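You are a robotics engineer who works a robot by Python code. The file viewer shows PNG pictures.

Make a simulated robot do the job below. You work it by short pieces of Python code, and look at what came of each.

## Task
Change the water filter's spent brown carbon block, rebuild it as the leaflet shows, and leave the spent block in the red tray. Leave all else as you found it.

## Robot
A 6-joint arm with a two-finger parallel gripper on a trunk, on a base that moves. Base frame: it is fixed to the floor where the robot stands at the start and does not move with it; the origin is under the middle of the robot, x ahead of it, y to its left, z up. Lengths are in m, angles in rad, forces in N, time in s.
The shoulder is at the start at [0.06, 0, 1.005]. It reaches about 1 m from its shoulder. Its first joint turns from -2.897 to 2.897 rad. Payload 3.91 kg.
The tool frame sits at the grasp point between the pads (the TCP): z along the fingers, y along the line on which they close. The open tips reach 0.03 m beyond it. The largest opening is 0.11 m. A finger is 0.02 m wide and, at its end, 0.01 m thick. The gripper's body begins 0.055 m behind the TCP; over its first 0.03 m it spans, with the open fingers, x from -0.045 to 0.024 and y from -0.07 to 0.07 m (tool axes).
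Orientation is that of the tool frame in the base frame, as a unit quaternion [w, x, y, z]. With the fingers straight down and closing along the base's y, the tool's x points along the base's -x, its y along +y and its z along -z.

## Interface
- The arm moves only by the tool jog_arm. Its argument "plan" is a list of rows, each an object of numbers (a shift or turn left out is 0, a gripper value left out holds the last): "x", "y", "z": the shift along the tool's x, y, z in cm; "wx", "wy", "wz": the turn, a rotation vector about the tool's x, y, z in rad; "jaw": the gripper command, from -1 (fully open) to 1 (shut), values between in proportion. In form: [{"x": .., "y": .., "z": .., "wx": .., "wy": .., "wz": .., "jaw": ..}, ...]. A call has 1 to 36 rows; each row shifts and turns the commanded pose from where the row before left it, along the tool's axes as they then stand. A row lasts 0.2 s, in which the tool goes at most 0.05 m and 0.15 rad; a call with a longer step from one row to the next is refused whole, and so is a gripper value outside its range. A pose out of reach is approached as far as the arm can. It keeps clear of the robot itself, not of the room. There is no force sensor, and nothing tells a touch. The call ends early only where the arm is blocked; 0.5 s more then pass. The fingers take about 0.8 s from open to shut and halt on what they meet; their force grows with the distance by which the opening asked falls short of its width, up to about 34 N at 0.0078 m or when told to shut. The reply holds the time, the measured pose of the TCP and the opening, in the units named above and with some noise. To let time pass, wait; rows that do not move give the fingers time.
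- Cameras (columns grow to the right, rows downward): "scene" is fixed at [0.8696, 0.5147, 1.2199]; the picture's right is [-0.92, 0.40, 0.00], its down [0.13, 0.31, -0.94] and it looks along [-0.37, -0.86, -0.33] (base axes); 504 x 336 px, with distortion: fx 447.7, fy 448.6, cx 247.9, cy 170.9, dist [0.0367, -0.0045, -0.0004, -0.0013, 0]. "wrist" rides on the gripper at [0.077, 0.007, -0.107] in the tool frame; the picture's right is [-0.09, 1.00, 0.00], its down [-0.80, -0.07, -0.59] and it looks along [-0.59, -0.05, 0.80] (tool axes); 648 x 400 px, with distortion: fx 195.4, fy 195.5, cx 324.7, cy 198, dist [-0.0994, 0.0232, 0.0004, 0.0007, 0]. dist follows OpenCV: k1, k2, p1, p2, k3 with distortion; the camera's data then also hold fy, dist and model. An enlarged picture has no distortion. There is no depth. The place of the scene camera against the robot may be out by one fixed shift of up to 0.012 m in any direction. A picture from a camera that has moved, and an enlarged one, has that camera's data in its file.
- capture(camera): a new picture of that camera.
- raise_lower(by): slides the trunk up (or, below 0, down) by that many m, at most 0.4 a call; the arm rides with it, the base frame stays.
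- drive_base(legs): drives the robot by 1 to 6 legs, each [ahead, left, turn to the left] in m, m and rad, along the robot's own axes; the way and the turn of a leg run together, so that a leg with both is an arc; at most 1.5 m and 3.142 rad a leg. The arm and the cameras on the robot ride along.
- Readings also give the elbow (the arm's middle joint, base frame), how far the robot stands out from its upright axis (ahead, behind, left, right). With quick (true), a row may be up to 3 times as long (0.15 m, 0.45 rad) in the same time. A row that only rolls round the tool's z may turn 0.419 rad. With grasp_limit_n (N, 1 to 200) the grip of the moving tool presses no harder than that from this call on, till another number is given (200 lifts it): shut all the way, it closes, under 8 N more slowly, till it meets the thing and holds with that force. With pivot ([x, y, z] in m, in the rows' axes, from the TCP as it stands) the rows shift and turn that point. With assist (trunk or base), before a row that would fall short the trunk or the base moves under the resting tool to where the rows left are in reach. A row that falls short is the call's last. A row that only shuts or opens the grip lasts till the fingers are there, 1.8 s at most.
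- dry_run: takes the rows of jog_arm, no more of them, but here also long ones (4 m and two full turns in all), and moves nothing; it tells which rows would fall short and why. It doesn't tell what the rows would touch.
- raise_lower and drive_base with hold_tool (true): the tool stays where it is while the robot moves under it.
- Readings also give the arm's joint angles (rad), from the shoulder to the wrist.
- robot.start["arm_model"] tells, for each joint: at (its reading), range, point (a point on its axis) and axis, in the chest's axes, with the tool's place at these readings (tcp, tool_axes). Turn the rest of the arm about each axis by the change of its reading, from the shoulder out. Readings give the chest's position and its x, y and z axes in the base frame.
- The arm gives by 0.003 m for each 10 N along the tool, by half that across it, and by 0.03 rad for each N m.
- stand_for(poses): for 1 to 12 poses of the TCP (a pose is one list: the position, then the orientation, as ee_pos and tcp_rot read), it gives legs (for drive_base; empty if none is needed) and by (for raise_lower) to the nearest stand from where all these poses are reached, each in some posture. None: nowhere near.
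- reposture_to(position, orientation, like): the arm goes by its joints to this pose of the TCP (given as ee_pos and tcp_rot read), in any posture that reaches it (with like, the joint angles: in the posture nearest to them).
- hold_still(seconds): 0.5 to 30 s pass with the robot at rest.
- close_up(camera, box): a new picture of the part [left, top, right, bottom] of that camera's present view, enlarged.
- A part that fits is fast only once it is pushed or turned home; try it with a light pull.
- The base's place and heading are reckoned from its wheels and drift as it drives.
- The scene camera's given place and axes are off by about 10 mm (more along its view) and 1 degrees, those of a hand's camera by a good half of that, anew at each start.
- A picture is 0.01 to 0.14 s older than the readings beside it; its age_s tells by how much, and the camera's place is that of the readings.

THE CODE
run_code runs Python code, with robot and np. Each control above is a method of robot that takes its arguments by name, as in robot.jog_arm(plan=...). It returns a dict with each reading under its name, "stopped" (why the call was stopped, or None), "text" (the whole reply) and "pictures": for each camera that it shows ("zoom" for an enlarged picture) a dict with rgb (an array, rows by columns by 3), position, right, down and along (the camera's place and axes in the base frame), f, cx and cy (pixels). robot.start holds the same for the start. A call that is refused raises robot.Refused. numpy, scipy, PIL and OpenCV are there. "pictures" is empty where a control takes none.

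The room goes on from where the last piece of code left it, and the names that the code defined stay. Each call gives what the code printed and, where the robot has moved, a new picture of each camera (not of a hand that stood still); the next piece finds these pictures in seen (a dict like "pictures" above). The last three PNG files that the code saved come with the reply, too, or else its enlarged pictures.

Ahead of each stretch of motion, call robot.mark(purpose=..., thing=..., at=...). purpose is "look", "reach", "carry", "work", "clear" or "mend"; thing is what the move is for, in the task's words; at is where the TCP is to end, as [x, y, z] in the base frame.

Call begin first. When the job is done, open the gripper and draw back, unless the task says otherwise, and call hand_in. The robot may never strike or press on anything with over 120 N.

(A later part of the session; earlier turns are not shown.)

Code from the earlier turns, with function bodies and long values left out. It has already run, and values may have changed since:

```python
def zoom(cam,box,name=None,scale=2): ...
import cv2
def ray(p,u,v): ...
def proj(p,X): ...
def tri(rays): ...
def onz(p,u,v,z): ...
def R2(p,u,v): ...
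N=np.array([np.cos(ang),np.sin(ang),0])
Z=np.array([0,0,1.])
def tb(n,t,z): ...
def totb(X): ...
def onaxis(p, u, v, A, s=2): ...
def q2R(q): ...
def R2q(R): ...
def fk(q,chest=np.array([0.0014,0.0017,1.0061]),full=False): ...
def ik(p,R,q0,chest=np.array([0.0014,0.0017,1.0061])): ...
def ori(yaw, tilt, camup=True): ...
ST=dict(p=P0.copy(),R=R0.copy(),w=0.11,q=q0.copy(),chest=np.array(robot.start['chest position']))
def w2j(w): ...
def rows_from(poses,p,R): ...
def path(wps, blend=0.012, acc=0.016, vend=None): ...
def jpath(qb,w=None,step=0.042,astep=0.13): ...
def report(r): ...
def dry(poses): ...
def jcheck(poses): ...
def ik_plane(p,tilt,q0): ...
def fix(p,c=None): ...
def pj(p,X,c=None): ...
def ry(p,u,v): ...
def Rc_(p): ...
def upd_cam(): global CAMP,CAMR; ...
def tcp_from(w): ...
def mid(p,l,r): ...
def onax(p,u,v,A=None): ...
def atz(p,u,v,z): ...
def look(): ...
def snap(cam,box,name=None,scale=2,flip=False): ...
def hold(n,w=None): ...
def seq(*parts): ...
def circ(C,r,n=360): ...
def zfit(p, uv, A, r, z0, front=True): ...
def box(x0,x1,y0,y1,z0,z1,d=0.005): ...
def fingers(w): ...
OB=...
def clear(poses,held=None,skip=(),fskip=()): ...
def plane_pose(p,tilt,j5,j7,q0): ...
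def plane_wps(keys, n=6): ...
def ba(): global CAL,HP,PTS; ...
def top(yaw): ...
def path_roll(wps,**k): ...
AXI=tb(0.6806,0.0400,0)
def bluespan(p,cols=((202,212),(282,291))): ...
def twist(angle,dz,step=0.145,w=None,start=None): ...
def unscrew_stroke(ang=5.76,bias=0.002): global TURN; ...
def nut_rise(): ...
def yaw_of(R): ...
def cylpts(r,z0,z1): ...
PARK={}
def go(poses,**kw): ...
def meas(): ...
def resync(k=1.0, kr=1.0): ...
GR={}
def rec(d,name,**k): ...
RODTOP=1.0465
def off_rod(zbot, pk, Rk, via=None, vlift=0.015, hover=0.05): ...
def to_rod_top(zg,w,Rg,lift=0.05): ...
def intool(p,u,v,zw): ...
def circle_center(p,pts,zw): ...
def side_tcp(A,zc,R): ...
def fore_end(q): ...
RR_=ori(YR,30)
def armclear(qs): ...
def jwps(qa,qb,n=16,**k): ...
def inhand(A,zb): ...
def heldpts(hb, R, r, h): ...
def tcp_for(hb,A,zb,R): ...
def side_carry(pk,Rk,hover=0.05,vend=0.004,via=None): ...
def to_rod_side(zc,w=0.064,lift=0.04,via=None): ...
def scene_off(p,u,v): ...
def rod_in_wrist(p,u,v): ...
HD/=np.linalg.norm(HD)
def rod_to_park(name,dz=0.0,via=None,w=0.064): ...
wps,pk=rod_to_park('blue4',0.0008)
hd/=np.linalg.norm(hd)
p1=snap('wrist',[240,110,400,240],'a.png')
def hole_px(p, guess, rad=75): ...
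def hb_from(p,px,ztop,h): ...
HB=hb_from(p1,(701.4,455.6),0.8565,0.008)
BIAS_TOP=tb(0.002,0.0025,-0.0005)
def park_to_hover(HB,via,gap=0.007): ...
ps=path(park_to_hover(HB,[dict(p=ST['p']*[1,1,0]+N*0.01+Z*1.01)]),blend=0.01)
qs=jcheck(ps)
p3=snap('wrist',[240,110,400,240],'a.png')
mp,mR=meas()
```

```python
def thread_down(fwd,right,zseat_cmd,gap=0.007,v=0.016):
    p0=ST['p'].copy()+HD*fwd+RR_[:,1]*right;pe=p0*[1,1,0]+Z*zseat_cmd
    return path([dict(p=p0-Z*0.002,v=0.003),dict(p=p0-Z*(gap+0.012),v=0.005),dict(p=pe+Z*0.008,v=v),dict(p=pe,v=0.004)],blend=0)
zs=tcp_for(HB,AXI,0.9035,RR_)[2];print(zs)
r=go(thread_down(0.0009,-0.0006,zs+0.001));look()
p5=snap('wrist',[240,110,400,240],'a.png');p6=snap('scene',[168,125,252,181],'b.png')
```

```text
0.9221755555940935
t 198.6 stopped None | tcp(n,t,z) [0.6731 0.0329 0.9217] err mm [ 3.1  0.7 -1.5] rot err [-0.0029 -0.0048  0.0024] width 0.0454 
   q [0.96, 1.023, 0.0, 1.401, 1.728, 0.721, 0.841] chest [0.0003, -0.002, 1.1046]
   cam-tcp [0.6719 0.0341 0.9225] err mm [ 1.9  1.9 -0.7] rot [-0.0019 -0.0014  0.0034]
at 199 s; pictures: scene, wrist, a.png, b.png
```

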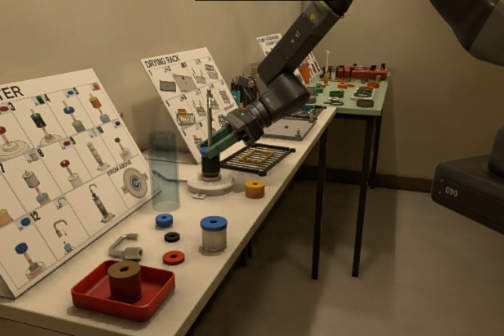

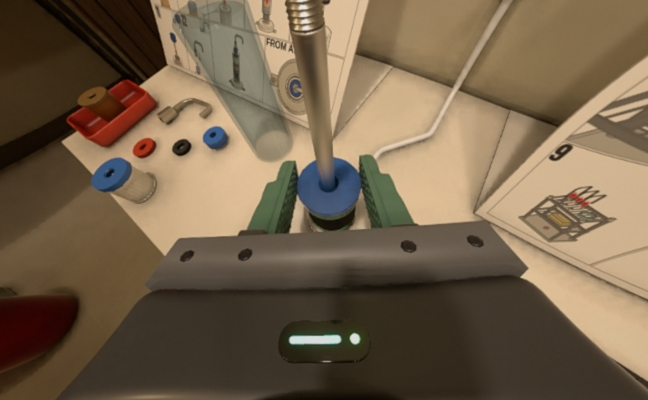

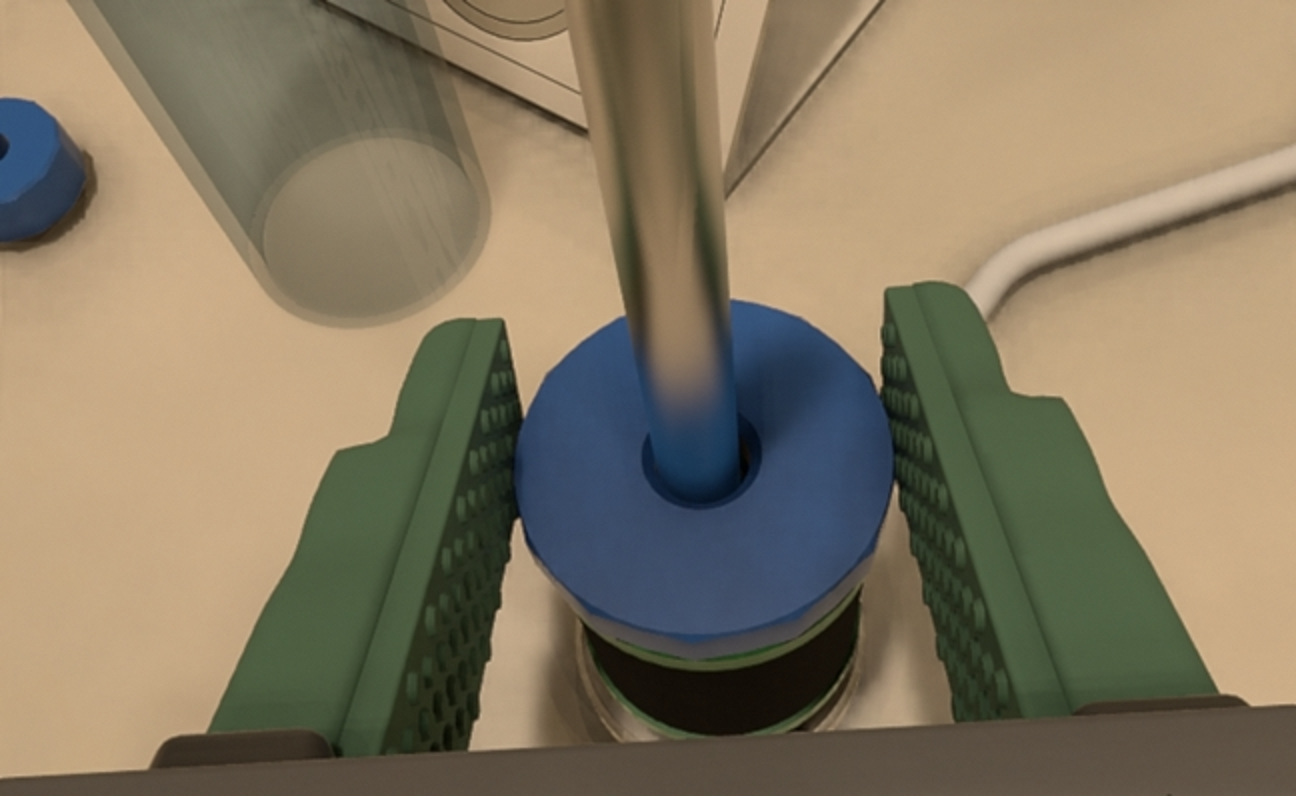

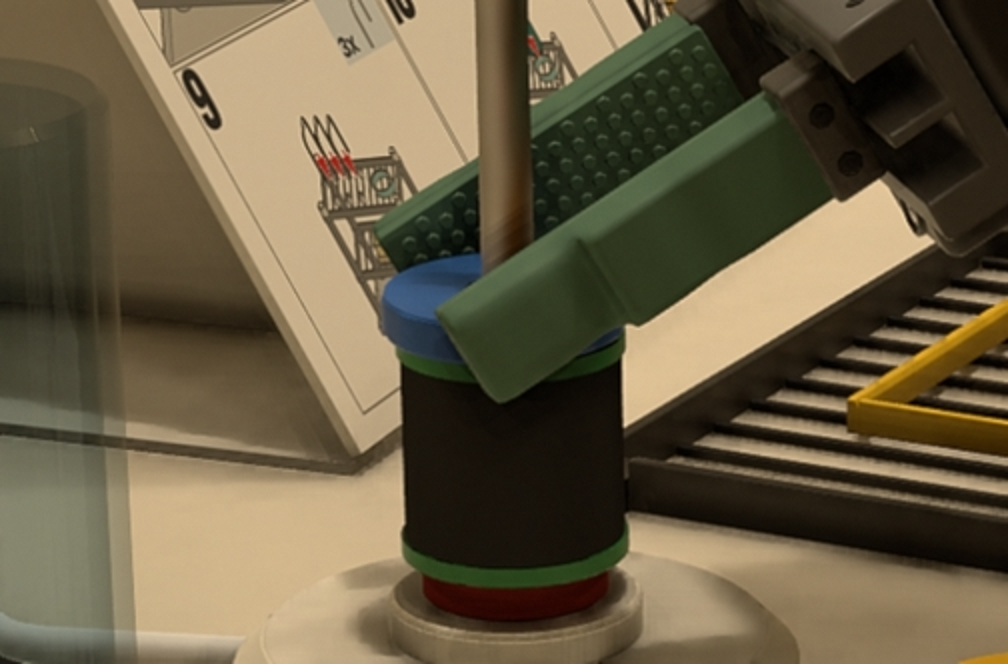

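```python
r=go(seq([(ST['p']-HD*0.0005-RR_[:,1]*0.0004-Z*0.0007,None,None)],hold(1),hold(1,0.064)));look()
p6=snap('scene',[168,125,252,181],'c.png');OB['stack']=(0.6806,0.04,0.0235,0.9115);OB['orange']=OB['orange'][:2]+(0.0222,0.8485)
wps,pk=rod_to_park('orange',0.0017)
for k in wps[1:]:k['p']=k['p']+tb(-0.002,-0.0015,0)
ps=path(wps,blend=0.01);clear(ps,skip=('spout',));qs=jcheck(ps);armclear(qs)
robot.mark(purpose='reach',thing='orange cartridge',at=pk.tolist())
r=go(ps);look()
q1=snap('wrist',[240,110,400,240],'a.png');q2=snap('scene',[205,160,295,220],'b.png');print(hole_px(q1,(696,410),66))
```

```text
t 199.8 stopped None | tcp(n,t,z) [0.6722 0.0334 0.9208] err mm [ 2.9  1.2 -1.7] rot err [-0.0024 -0.001   0.0017] width 0.0646 
   q [0.962, 1.025, 0.0, 1.4, 1.726, 0.721, 0.843] chest [0.0003, -0.002, 1.1046]
   cam-tcp [0.6726 0.0328 0.922 ] err mm [ 3.2  0.6 -0.5] rot [-0.0012 -0.0013  0.0019]
rows 11 {'body-table': (0.0242, 10), 'fing-rod': (0.0269, 1), 'fing-stack': (0.0084, 0), 'fing-base': (0.0179, 10), 'fing-orange': (0.0085, 10), 'fing-table': (0.0066, 10)}
rows 11 min [0.97 0.92 0.   1.43 1.68 0.73 0.36] max [1.05 1.14 0.   1.71 1.94 0.89 0.84] step [0.03 0.05 0.   0.08 0.08 0.03 0.14]
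{}
t 202.5 stopped None | tcp(n,t,z) [0.5618 0.0462 0.8488] err mm [ 3.8  0.1 -1.8] rot err [-0.0047 -0.0017  0.0013] width 0.0646 
   q [1.045, 1.143, 0.0, 1.653, 1.943, 0.887, 0.365] chest [0.0, -0.0019, 1.1047]
   cam-tcp [0.5613 0.0462 0.8482] err mm [ 3.4  0.1 -2.3] rot [-0.0051 -0.0016 -0.0005]
(array([680.56610107, 404.68893433]), array([102.43834686, 115.37120819]))
at 202 s; pictures: scene, wrist, c.png, a.png, b.png
```

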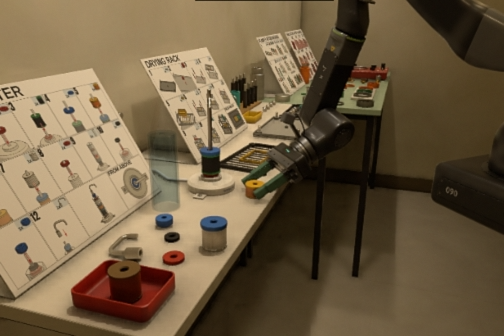

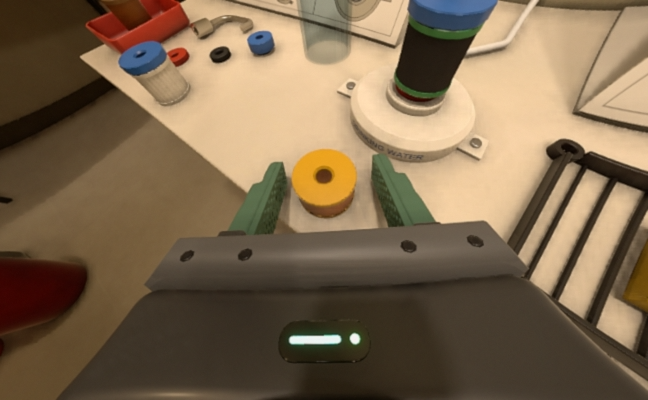

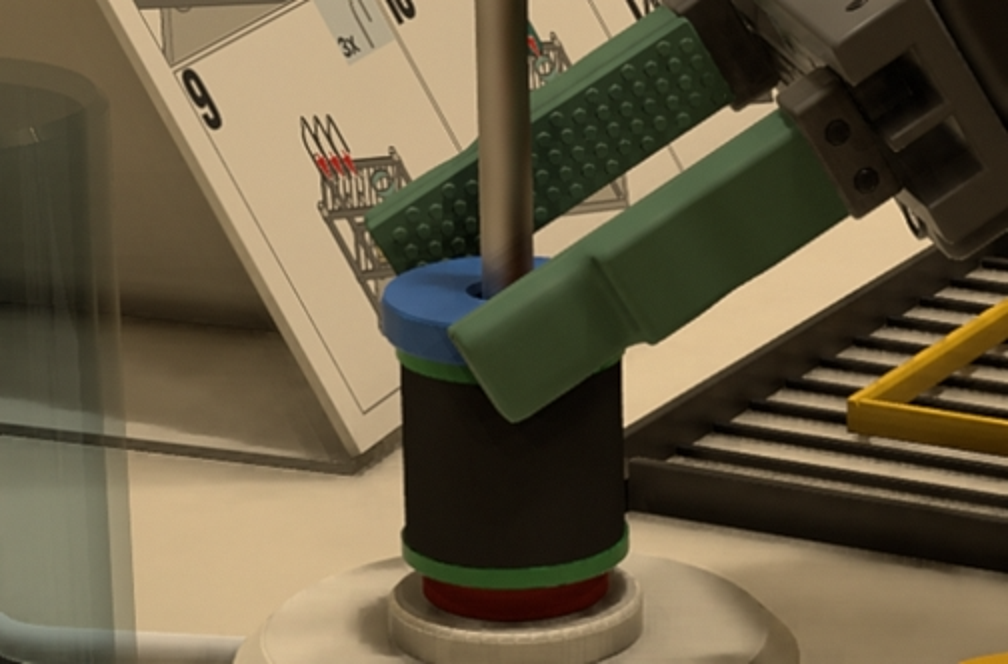

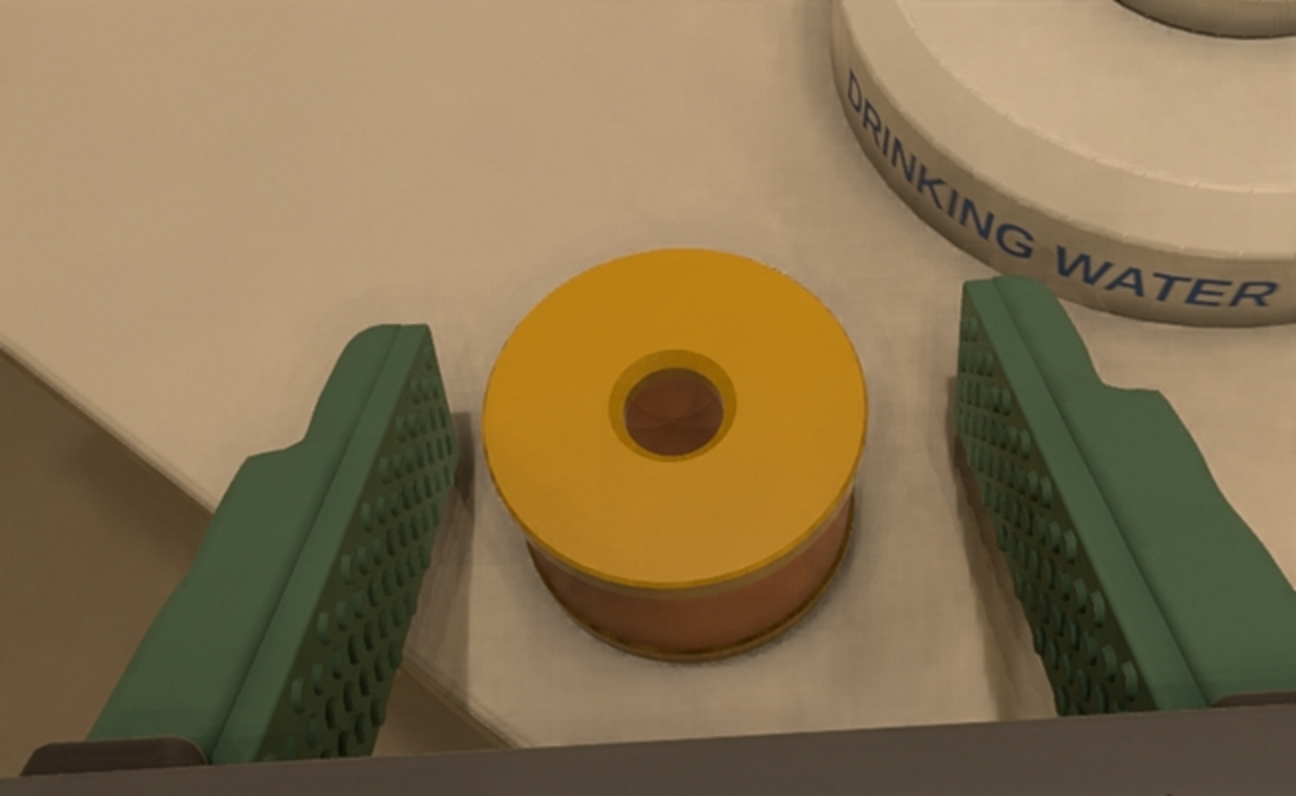

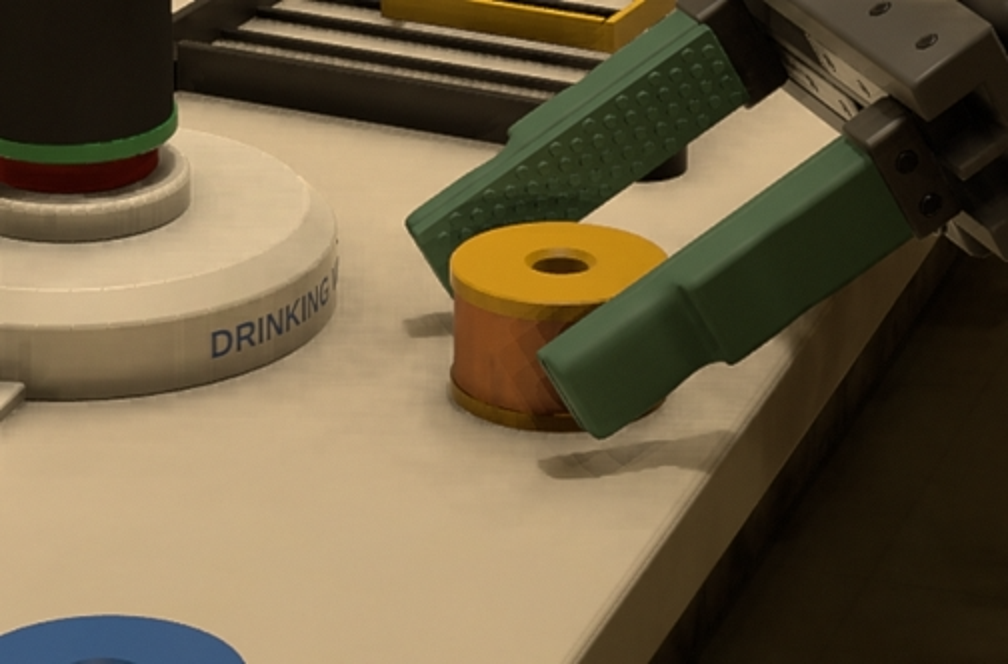

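```python
r=go(seq([(ST['p']-ST['R'][:,1]*0.0015,None,0.058)],hold(1,0.0)),grasp_limit_n=25);look()
q1=snap('wrist',[240,110,400,240],'a.png');px,sz=hole_px(q1,(696,405),64);print(px,sz)
assert 0.041<ST['mw']<0.044 and abs(px[0]-696)<6 and abs(px[1]-405)<12
HB=hb_from(q1,px,0.8483,0.028);print(HB,GR['orange']['hb']);HB[1]=0
OB.pop('orange')
BIAS_TOP=tb(0.0012,0.0008,-0.0008)
ps=path(park_to_hover(HB,[dict(p=ST['p']*[1,1,0]+N*0.01+Z*1.01)]),blend=0.01);clear(ps,heldpts(HB,RR_,0.022,0.028),skip=('spout',));qs=jcheck(ps);armclear(qs)
robot.mark(purpose='carry',thing='orange cartridge',at=tcp_for(HB,AXI,0.9115,RR_).tolist())
r=go(ps);look()
q3=snap('wrist',[240,110,400,240],'b.png');q4=snap('scene',[168,56,252,112],'c.png')
mp,mR=meas();print('pred bottom',totb(mp+mR@HB-AXI),[pj(q3,AXI+Z*z).round(0)[0].tolist() for z in (1.0,0.96,0.9395)],pj(q3,PTS['screwL']).round(0))
```

```text
t 204.4 stopped None | tcp(n,t,z) [0.5606 0.0492 0.8483] err mm [ 3.6  1.9 -2.3] rot err [ 0.0006 -0.0066 -0.0005] width 0.0425 
   q [1.044, 1.147, 0.0, 1.66, 1.953, 0.895, 0.354] chest [0.0, -0.0018, 1.1047]
   cam-tcp [0.5604 0.0471 0.8498] err mm [ 3.4 -0.2 -0.8] rot [ 0.0005 -0.0055 -0.0007]
[702.95721436 398.06314087] [100.06271362 117.75172424]
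Traceback (most recent call last):
  File "code88", line 4, in <module>
    assert 0.041<ST['mw']<0.044 and abs(px[0]-696)<6 and abs(px[1]-405)<12
           ^^^^^^^^^^^^^^^^^^^^^^^^^^^^^^^^^^^^^^^^^^^^^^^^^^^^^^^^^^^^^^^
AssertionError
at 204 s; pictures: scene, wrist, a.png
```

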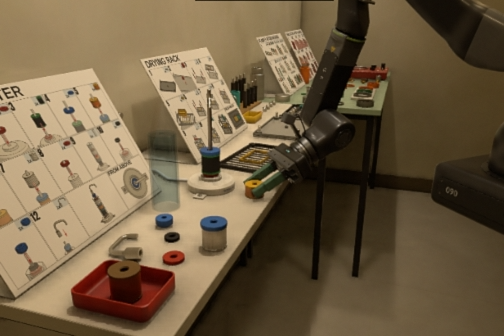

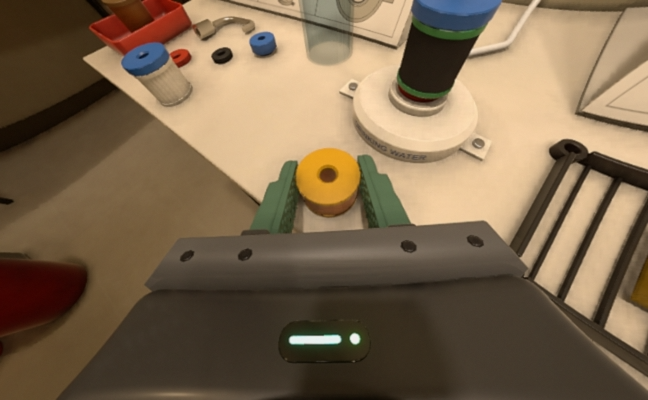

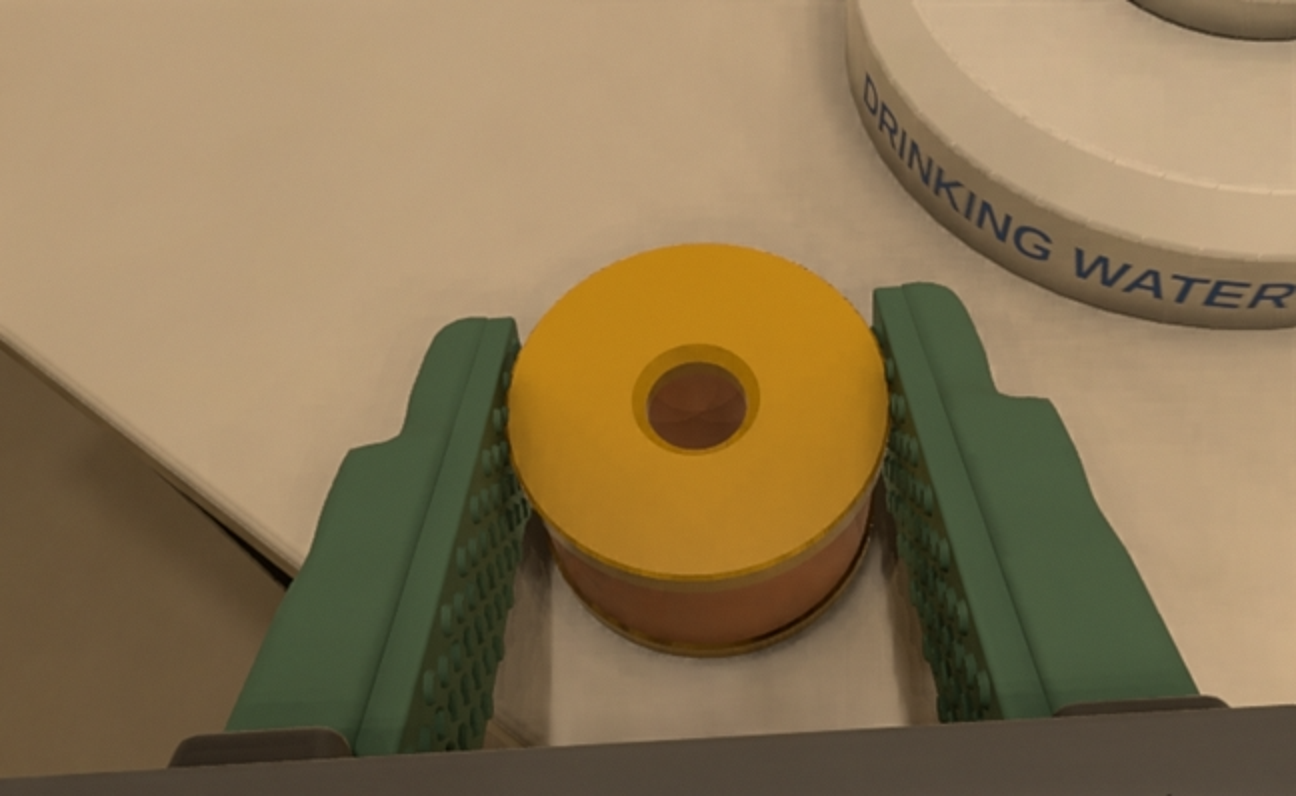

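```python
HB=hb_from(q1,(695.5,399.5),0.8483,0.028);print(HB,GR['orange']['hb']);HB[1]=0
OB.pop('orange')
BIAS_TOP=tb(0.0012,0.0008,-0.0008)
ps=path(park_to_hover(HB,[dict(p=ST['p']*[1,1,0]+N*0.01+Z*1.01)]),blend=0.01);clear(ps,heldpts(HB,RR_,0.022,0.028),skip=('spout',));qs=jcheck(ps);armclear(qs)
robot.mark(purpose='carry',thing='orange cartridge',at=tcp_for(HB,AXI,0.9115,RR_).tolist())
r=go(ps);look()
q3=snap('wrist',[240,110,400,240],'b.png');q4=snap('scene',[168,56,252,112],'c.png')
mp,mR=meas();print('pred bottom',totb(mp+mR@HB-AXI),[pj(q3,AXI+Z*z).round(0)[0].tolist() for z in (1.0,0.96,0.9395)],pj(q3,PTS['screwL']).round(0))
```

```text
[-0.01897784  0.00036973  0.02627166] [-0.01876018  0.00035429  0.02521644]
rows 15 {'body-table': (0.0259, 0), 'fing-rod': (0.0221, 14), 'fing-base': (0.0251, 0), 'fing-table': (0.0081, 0), 'held-rod': (0.0175, 14), 'held-table': (0.0022, 0)}
rows 15 min [0.91 0.56 0.   1.41 1.33 0.69 0.37] max [1.04 1.13 0.   1.72 1.94 0.89 1.4 ] step [0.02 0.1  0.   0.07 0.1  0.03 0.17]
{}
t 207.9 stopped None | tcp(n,t,z) [0.6701 0.0329 1.0835] err mm [ 1.6  1.3 -0.4] rot err [-0.0021 -0.0042  0.0007] width 0.0425 
   q [0.916, 0.695, 0.0, 1.41, 1.377, 0.691, 1.337] chest [0.0001, -0.0016, 1.1047]
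   cam-tcp [0.668  0.0321 1.0831] err mm [-0.5  0.5 -0.7] rot [-0.0017 -0.0032  0.0003]
pred bottom [-0.00055124  0.0000875   1.0537786 ] [[726.0, 624.0], [734.0, 687.0], [737.0, 712.0]] [[583. 698.]]
at 208 s; pictures: scene, wrist, b.png, c.png
```

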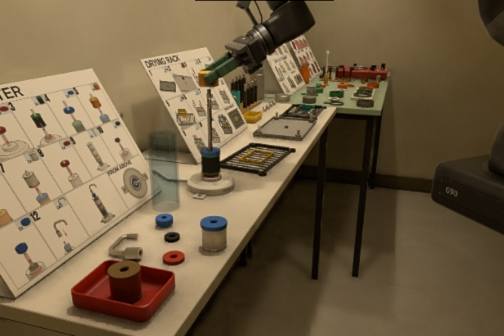

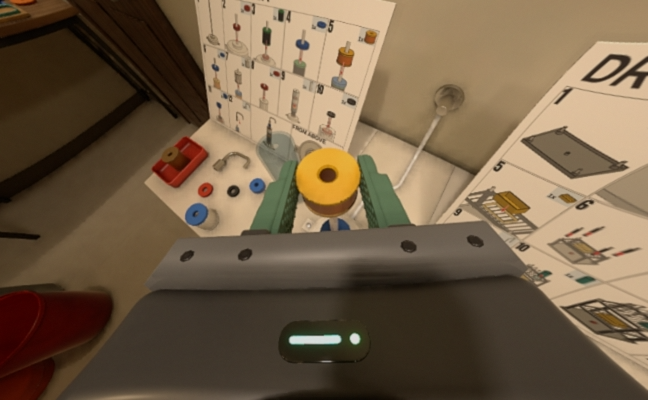

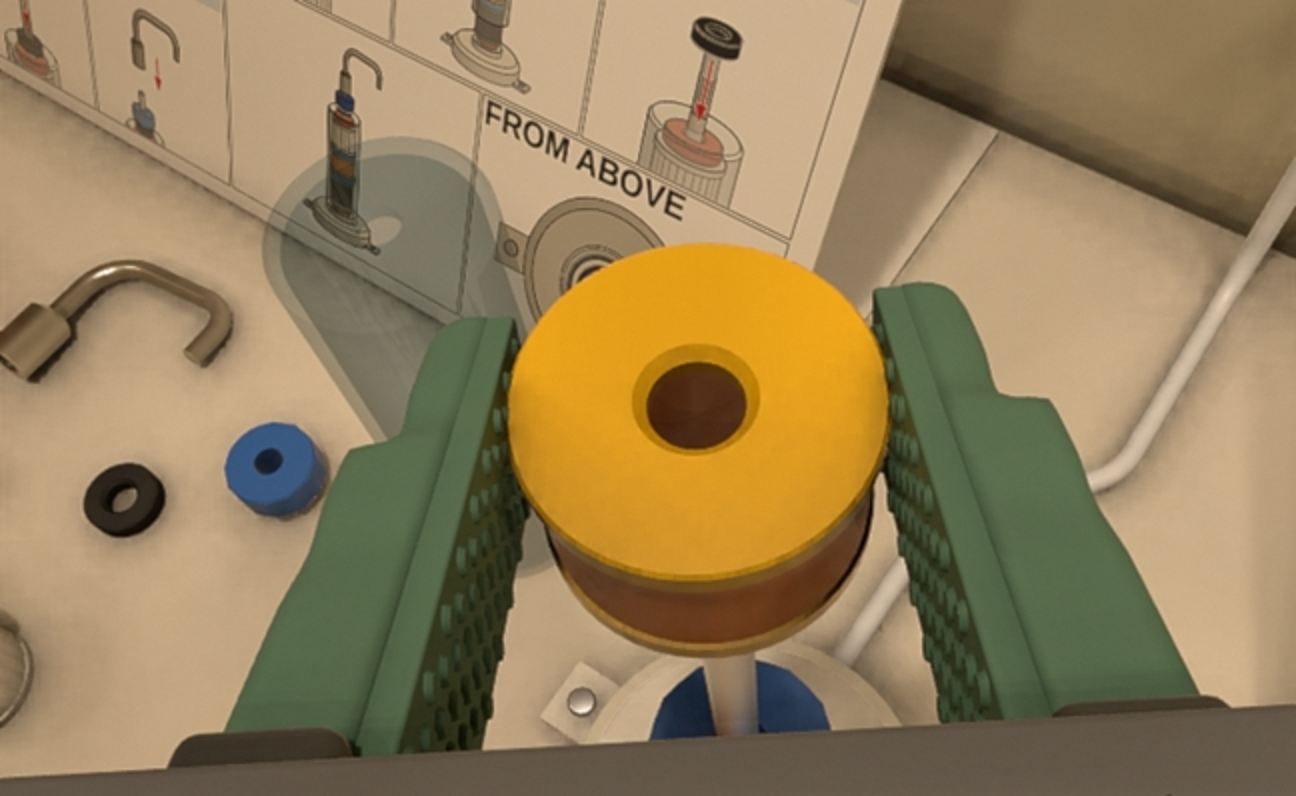

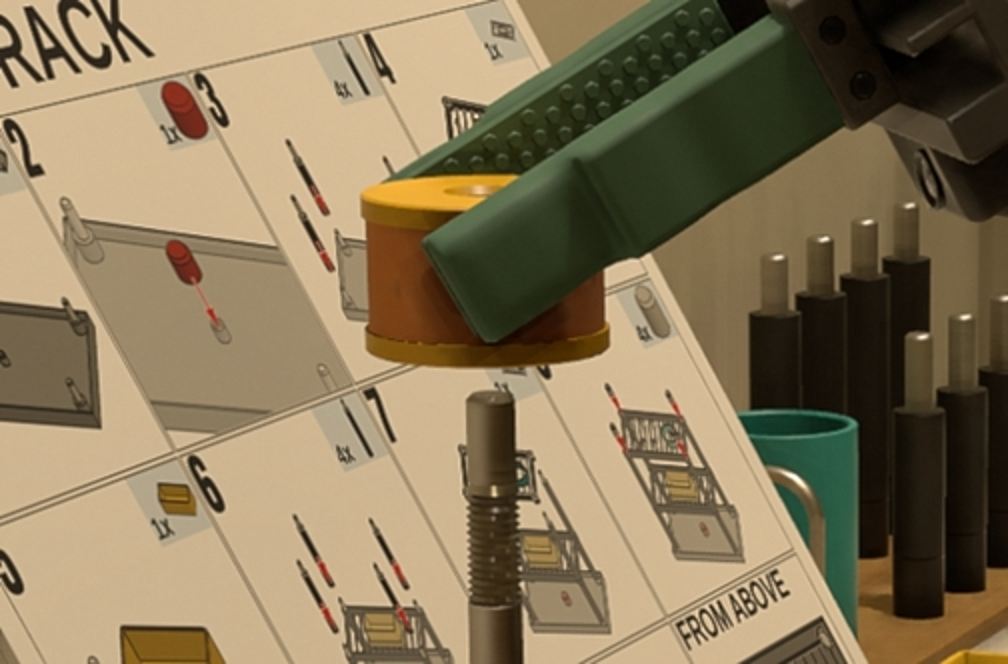

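```python
def thread_down(fwd,right,zseat_cmd,gap=0.007,v=0.016,drift=(-0.0011,-0.0006)):
    p0=ST['p'].copy()+HD*fwd+RR_[:,1]*right;pe=p0*[1,1,0]+Z*zseat_cmd+HD*drift[0]+RR_[:,1]*drift[1]
    return path([dict(p=p0-Z*0.002,v=0.003),dict(p=p0-Z*(gap+0.012),v=0.005),dict(p=pe+Z*0.008,v=v),dict(p=pe,v=0.004)],blend=0)
zs=tcp_for(HB,AXI,0.9115,RR_)[2];print(zs)
r=go(thread_down(-0.0002,0,zs+0.0003));look()
q5=snap('wrist',[240,110,400,240],'a.png');q6=snap('scene',[168,110,252,166],'b.png')
```

```text
0.9410711253557809
t 210.9 stopped None | tcp(n,t,z) [0.6709 0.0323 0.9401] err mm [ 3.8  0.9 -1.3] rot err [-0.0021 -0.0042  0.0007] width 0.0425 
   q [0.958, 0.979, 0.0, 1.419, 1.705, 0.714, 0.878] chest [0.0, -0.0021, 1.1047]
   cam-tcp [0.6694 0.0323 0.9399] err mm [ 2.3  1.  -1.4] rot [-0.0022 -0.0035 -0.0016]
at 211 s; pictures: scene, wrist, a.png, b.png
```

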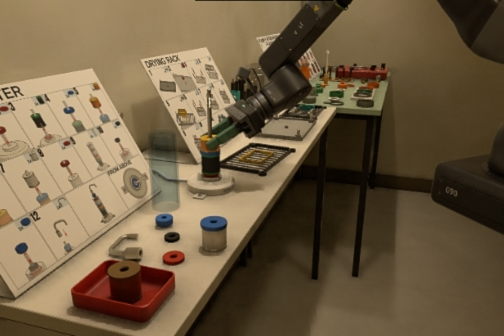

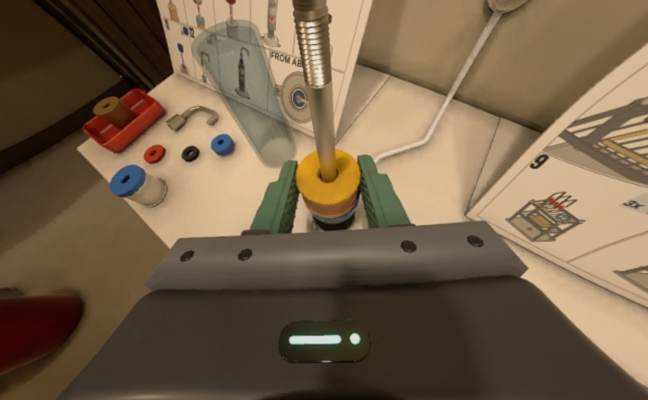

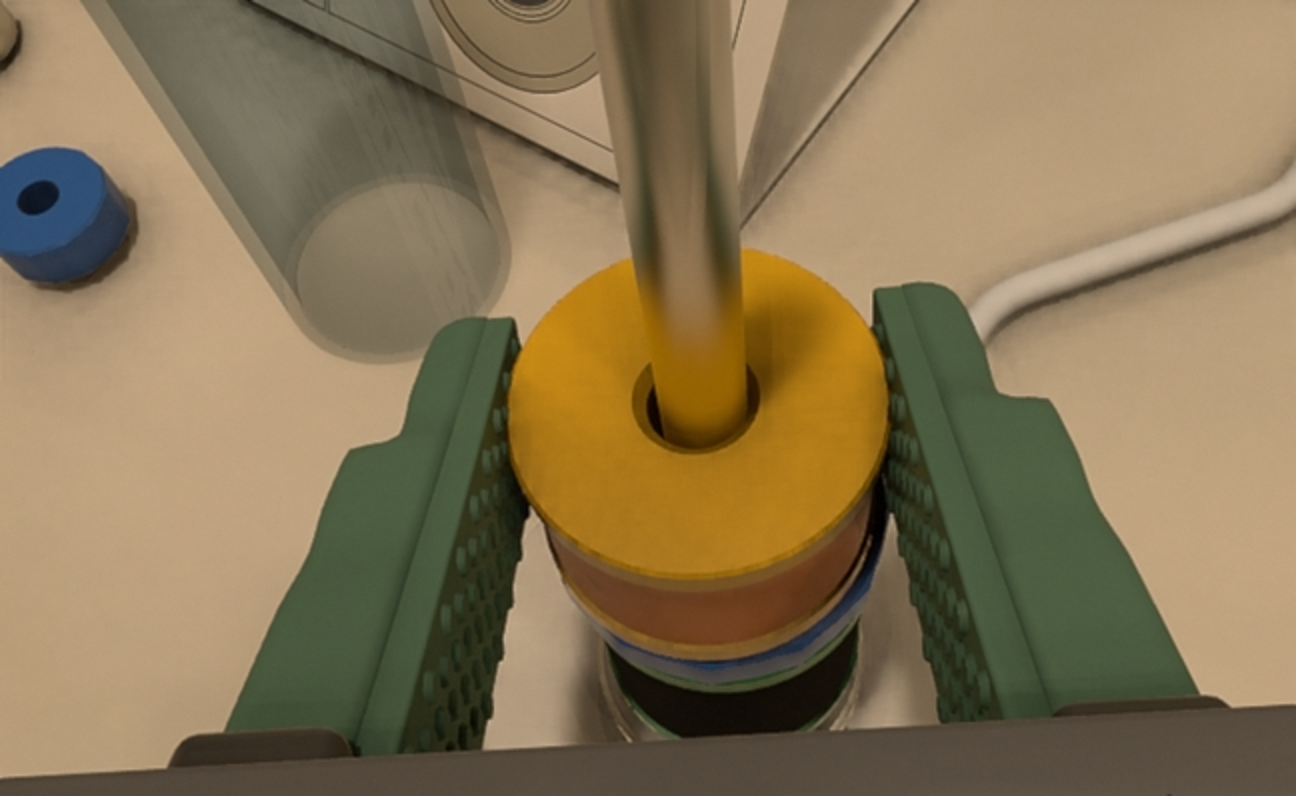

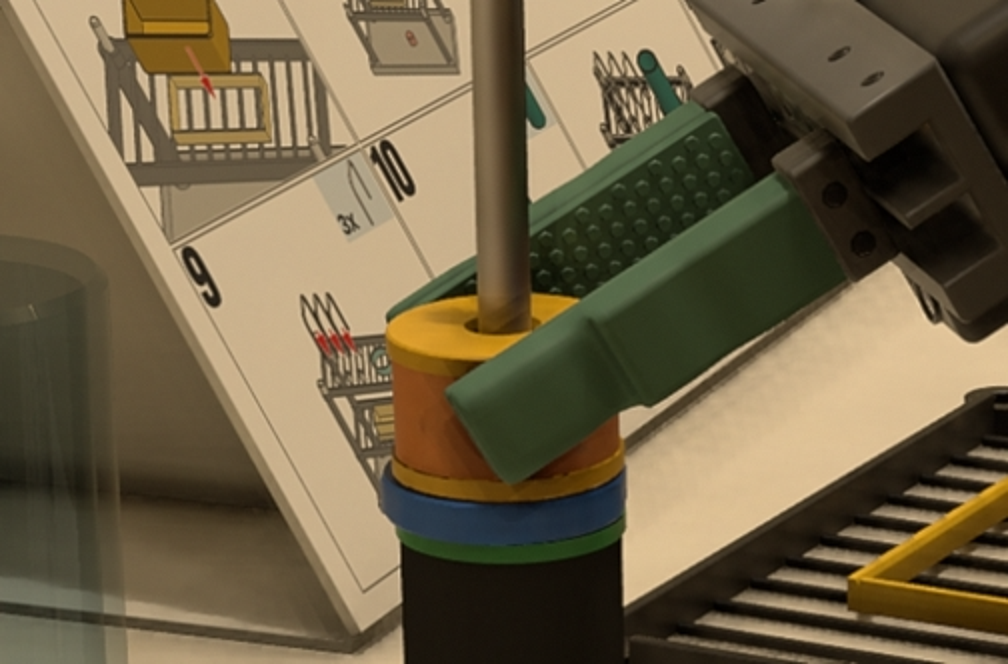

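```python
r=go(seq([(ST['p']+RR_[:,1]*0.0003,None,None)],hold(1,0.064)));look();OB['stack']=(0.6806,0.04,0.0235,0.9395)
wps,pk=rod_to_park('blue6',0.0012,via=[dict(p=tb(0.585,0.02,0.99)),dict(p=tb(0.56,0.18,0.985),R=ori(52,30))])
wps[0]['p']=ST['p']-RR_[:,2]*0.06
for k in wps[3:]:k['p']=k['p']+tb(-0.0015,-0.0003,0)
ps=path(wps,blend=0.012);clear(ps,skip=('spout',));qs=jcheck(ps);armclear(qs)
robot.mark(purpose='reach',thing='upper blue spacer',at=pk.tolist())
r=go(ps);look()
s1=snap('wrist',[240,110,400,240],'a.png');s2=snap('scene',[170,195,260,255],'b.png');print(hole_px(s1,(703,462),62))
```

```text
t 211.6 stopped None | tcp(n,t,z) [0.6692 0.0352 0.9401] err mm [ 1.9  4.1 -1.3] rot err [-0.0021 -0.0042  0.0007] width 0.0637 
   q [0.956, 0.979, 0.0, 1.419, 1.703, 0.712, 0.88] chest [0.0003, -0.0019, 1.1047]
   cam-tcp [0.6702 0.0338 0.9401] err mm [ 2.9  2.7 -1.2] rot [-0.0028 -0.0015  0.0006]
rows 16 {'fing-rod': (0.0269, 0), 'fing-stack': (0.0082, 0), 'fing-pleat': (0.0059, 15)}
rows 16 min [0.55 0.79 0.   1.44 1.65 0.72 0.59] max [1.04 1.08 0.   1.69 1.89 0.78 0.88] step [0.08 0.06 0.   0.08 0.03 0.02 0.05]
{}
t 215.3 stopped None | tcp(n,t,z) [0.5679 0.2849 0.8807] err mm [ 1.8  1.  -1.9] rot err [-0.0003 -0.0029 -0.0011] width 0.0637 
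   q [0.555, 1.08, 0.0, 1.529, 1.89, 0.78, 0.586] chest [0.0009, -0.0015, 1.1051]
   cam-tcp [0.5693 0.2867 0.881 ] err mm [ 3.2  2.8 -1.6] rot [-0.0021 -0.0002  0.0001]
(array([712.30871582, 461.77468872]), array([ 95.66079712, 122.07096863]))
at 215 s; pictures: scene, wrist, a.png, b.png
```

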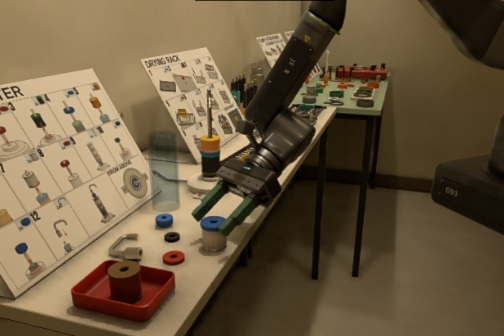

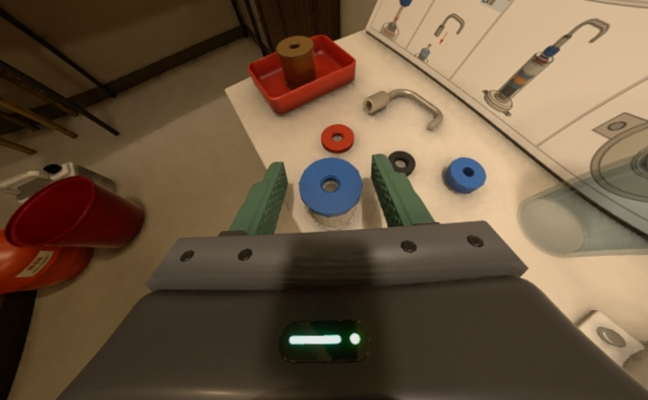

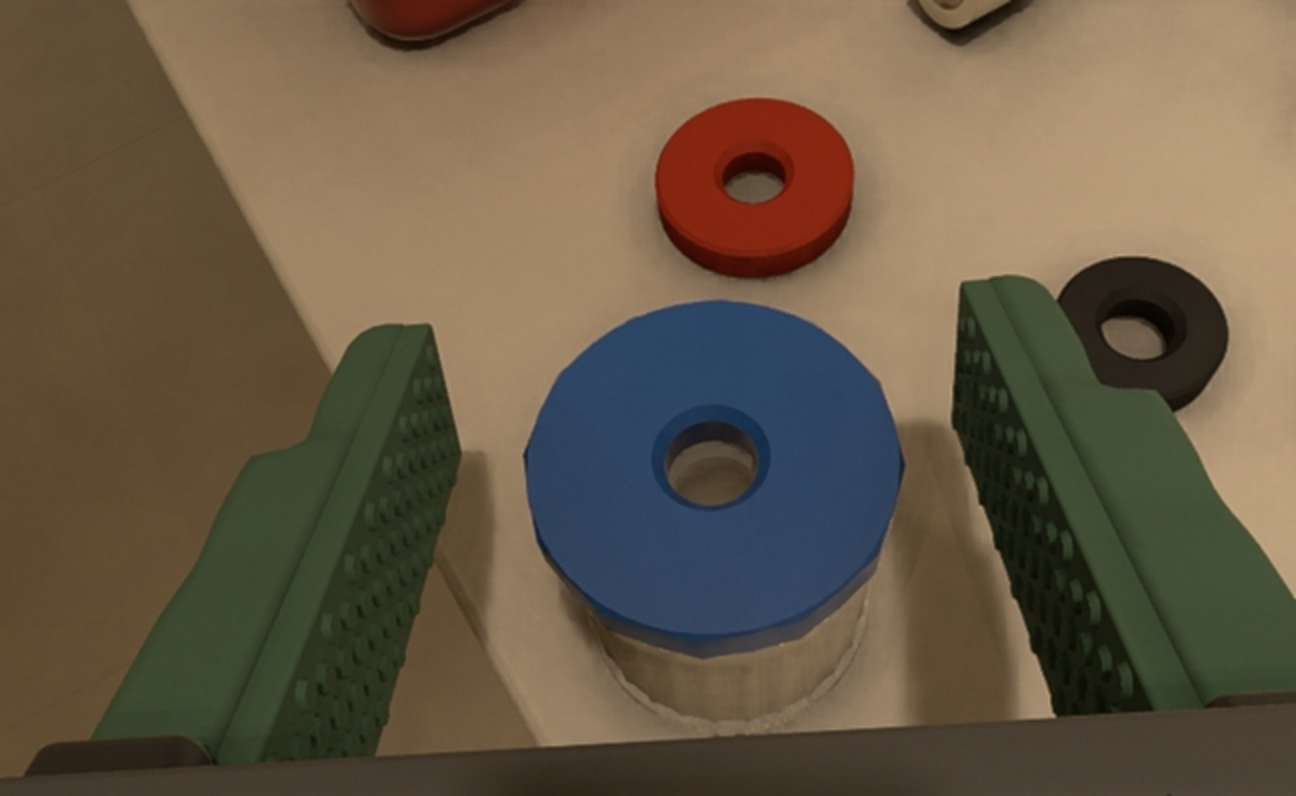

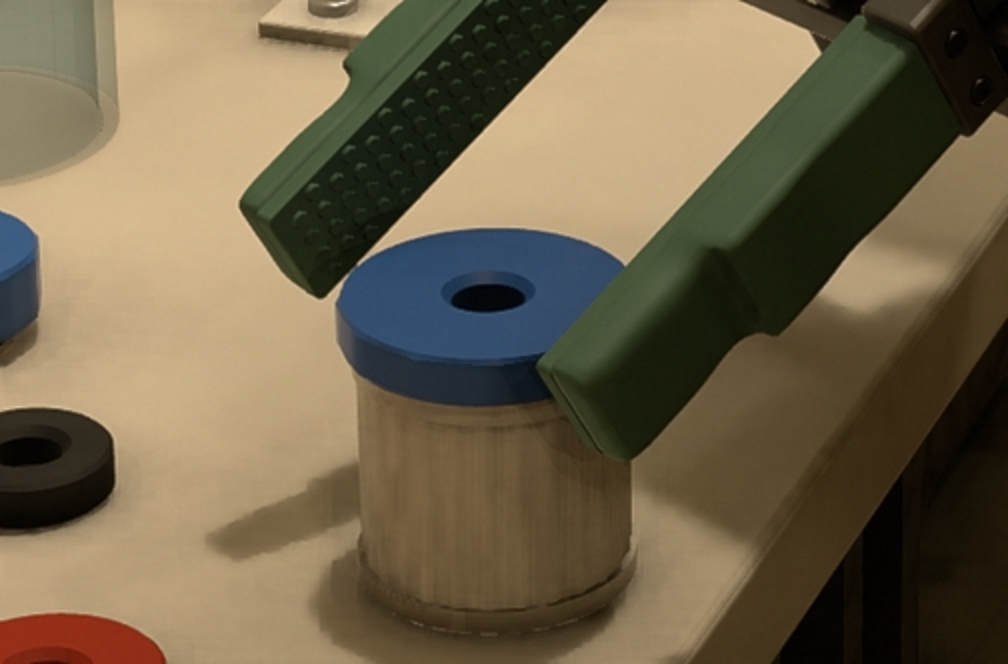

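```python
r=go(seq([(ST['p']+ST['R'][:,1]*0.0006+Z*0.0008,None,0.058)],hold(1,0.0)),grasp_limit_n=30);look()
s1=snap('wrist',[240,110,400,240],'a.png');s2=snap('scene',[170,195,260,255],'b.png');print(hole_px(s1,(703,460),62))
```

```text
t 216.4 stopped None | tcp(n,t,z) [0.5682 0.287  0.8823] err mm [ 1.5  3.3 -1.1] rot err [ 0.0008 -0.0016 -0.0002] width 0.0453 
   q [0.557, 1.079, 0.0, 1.532, 1.894, 0.784, 0.583] chest [0.0009, -0.0016, 1.1051]
   cam-tcp [0.5681 0.2855 0.882 ] err mm [ 1.5  1.8 -1.5] rot [ 0.0006 -0.0019  0.0009]
(array([702.01019287, 459.47320557]), array([105.69773865, 118.82302856]))
at 216 s; pictures: scene, wrist, a.png, b.png
```

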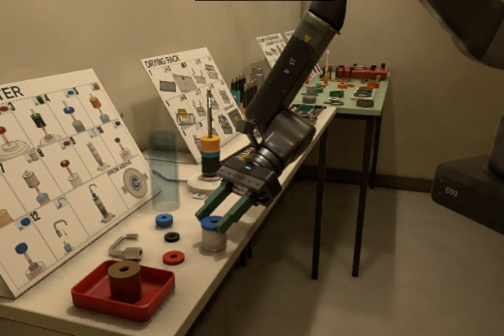

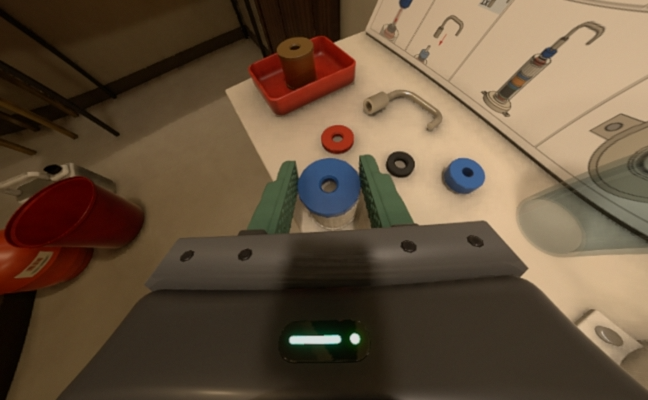

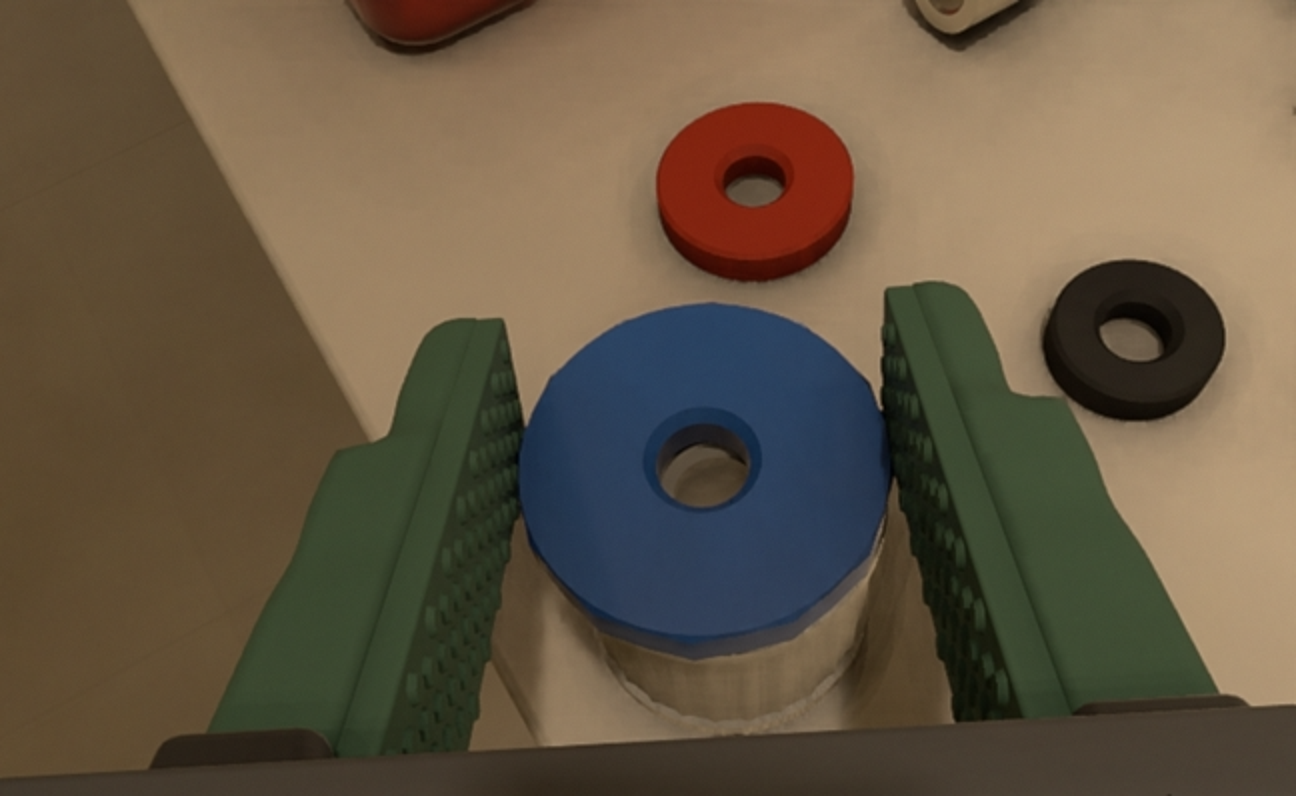

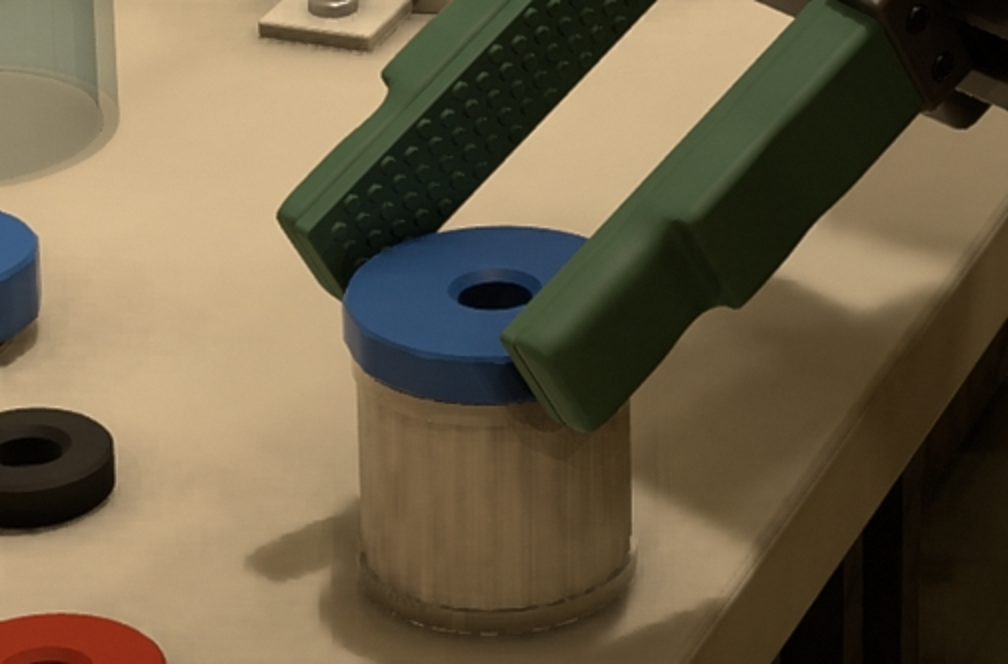

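```python
HB=hb_from(s1,(702,459.5),0.8685,0.008);print(HB);HB=(HB+np.array([-0.0128,0,0.0207]))/2;HB[1]=0
OB['pleat']=(0.5755,0.295,0.0222,0.8603)
BIAS_TOP=tb(0.0012,0.0015,-0.0008)
ps=path(park_to_hover(HB,[dict(p=tb(0.585,0.22,1.02),R=ori(48,30))]),blend=0.01);clear(ps,heldpts(HB,RR_,0.0233,0.008),skip=('spout',));qs=jcheck(ps);armclear(qs)
robot.mark(purpose='carry',thing='upper blue spacer',at=tcp_for(HB,AXI,0.9395,RR_).tolist())
r=go(ps);look()
s3=snap('wrist',[240,110,400,240],'b.png');s4=snap('scene',[168,56,252,112],'c.png')
mp,mR=meas();print('pred bottom',totb(mp+mR@HB-AXI),pj(s3,PTS['rodtop']).round(0))
```

```text
[-0.01269381  0.00036195  0.0209506 ]
rows 17 {'fing-rod': (0.019, 16), 'fing-pleat': (0.0009, 0), 'held-rod': (0.0181, 16), 'held-pleat': (0.0031, 0)}
rows 17 min [0.55 0.62 0.   1.41 1.35 0.6  0.6 ] max [0.92 1.07 0.   1.62 1.88 0.78 1.38] step [0.04 0.08 0.   0.04 0.08 0.04 0.1 ]
{}
t 220.3 stopped None | tcp(n,t,z) [0.6711 0.0314 1.0741] err mm [ 1.3 -0.4 -1.7] rot err [ 0.0026 -0.0062  0.0045] width 0.0453 
   q [0.922, 0.716, 0.0, 1.407, 1.403, 0.696, 1.302] chest [0.0003, -0.0011, 1.1049]
   cam-tcp [0.6717 0.0311 1.0737] err mm [ 1.8 -0.7 -2. ] rot [ 0.0035 -0.0081  0.0025]
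pred bottom [ 0.00046328 -0.00197675  1.05256224] [[689. 505.]]
at 220 s; pictures: scene, wrist, b.png, c.png
```

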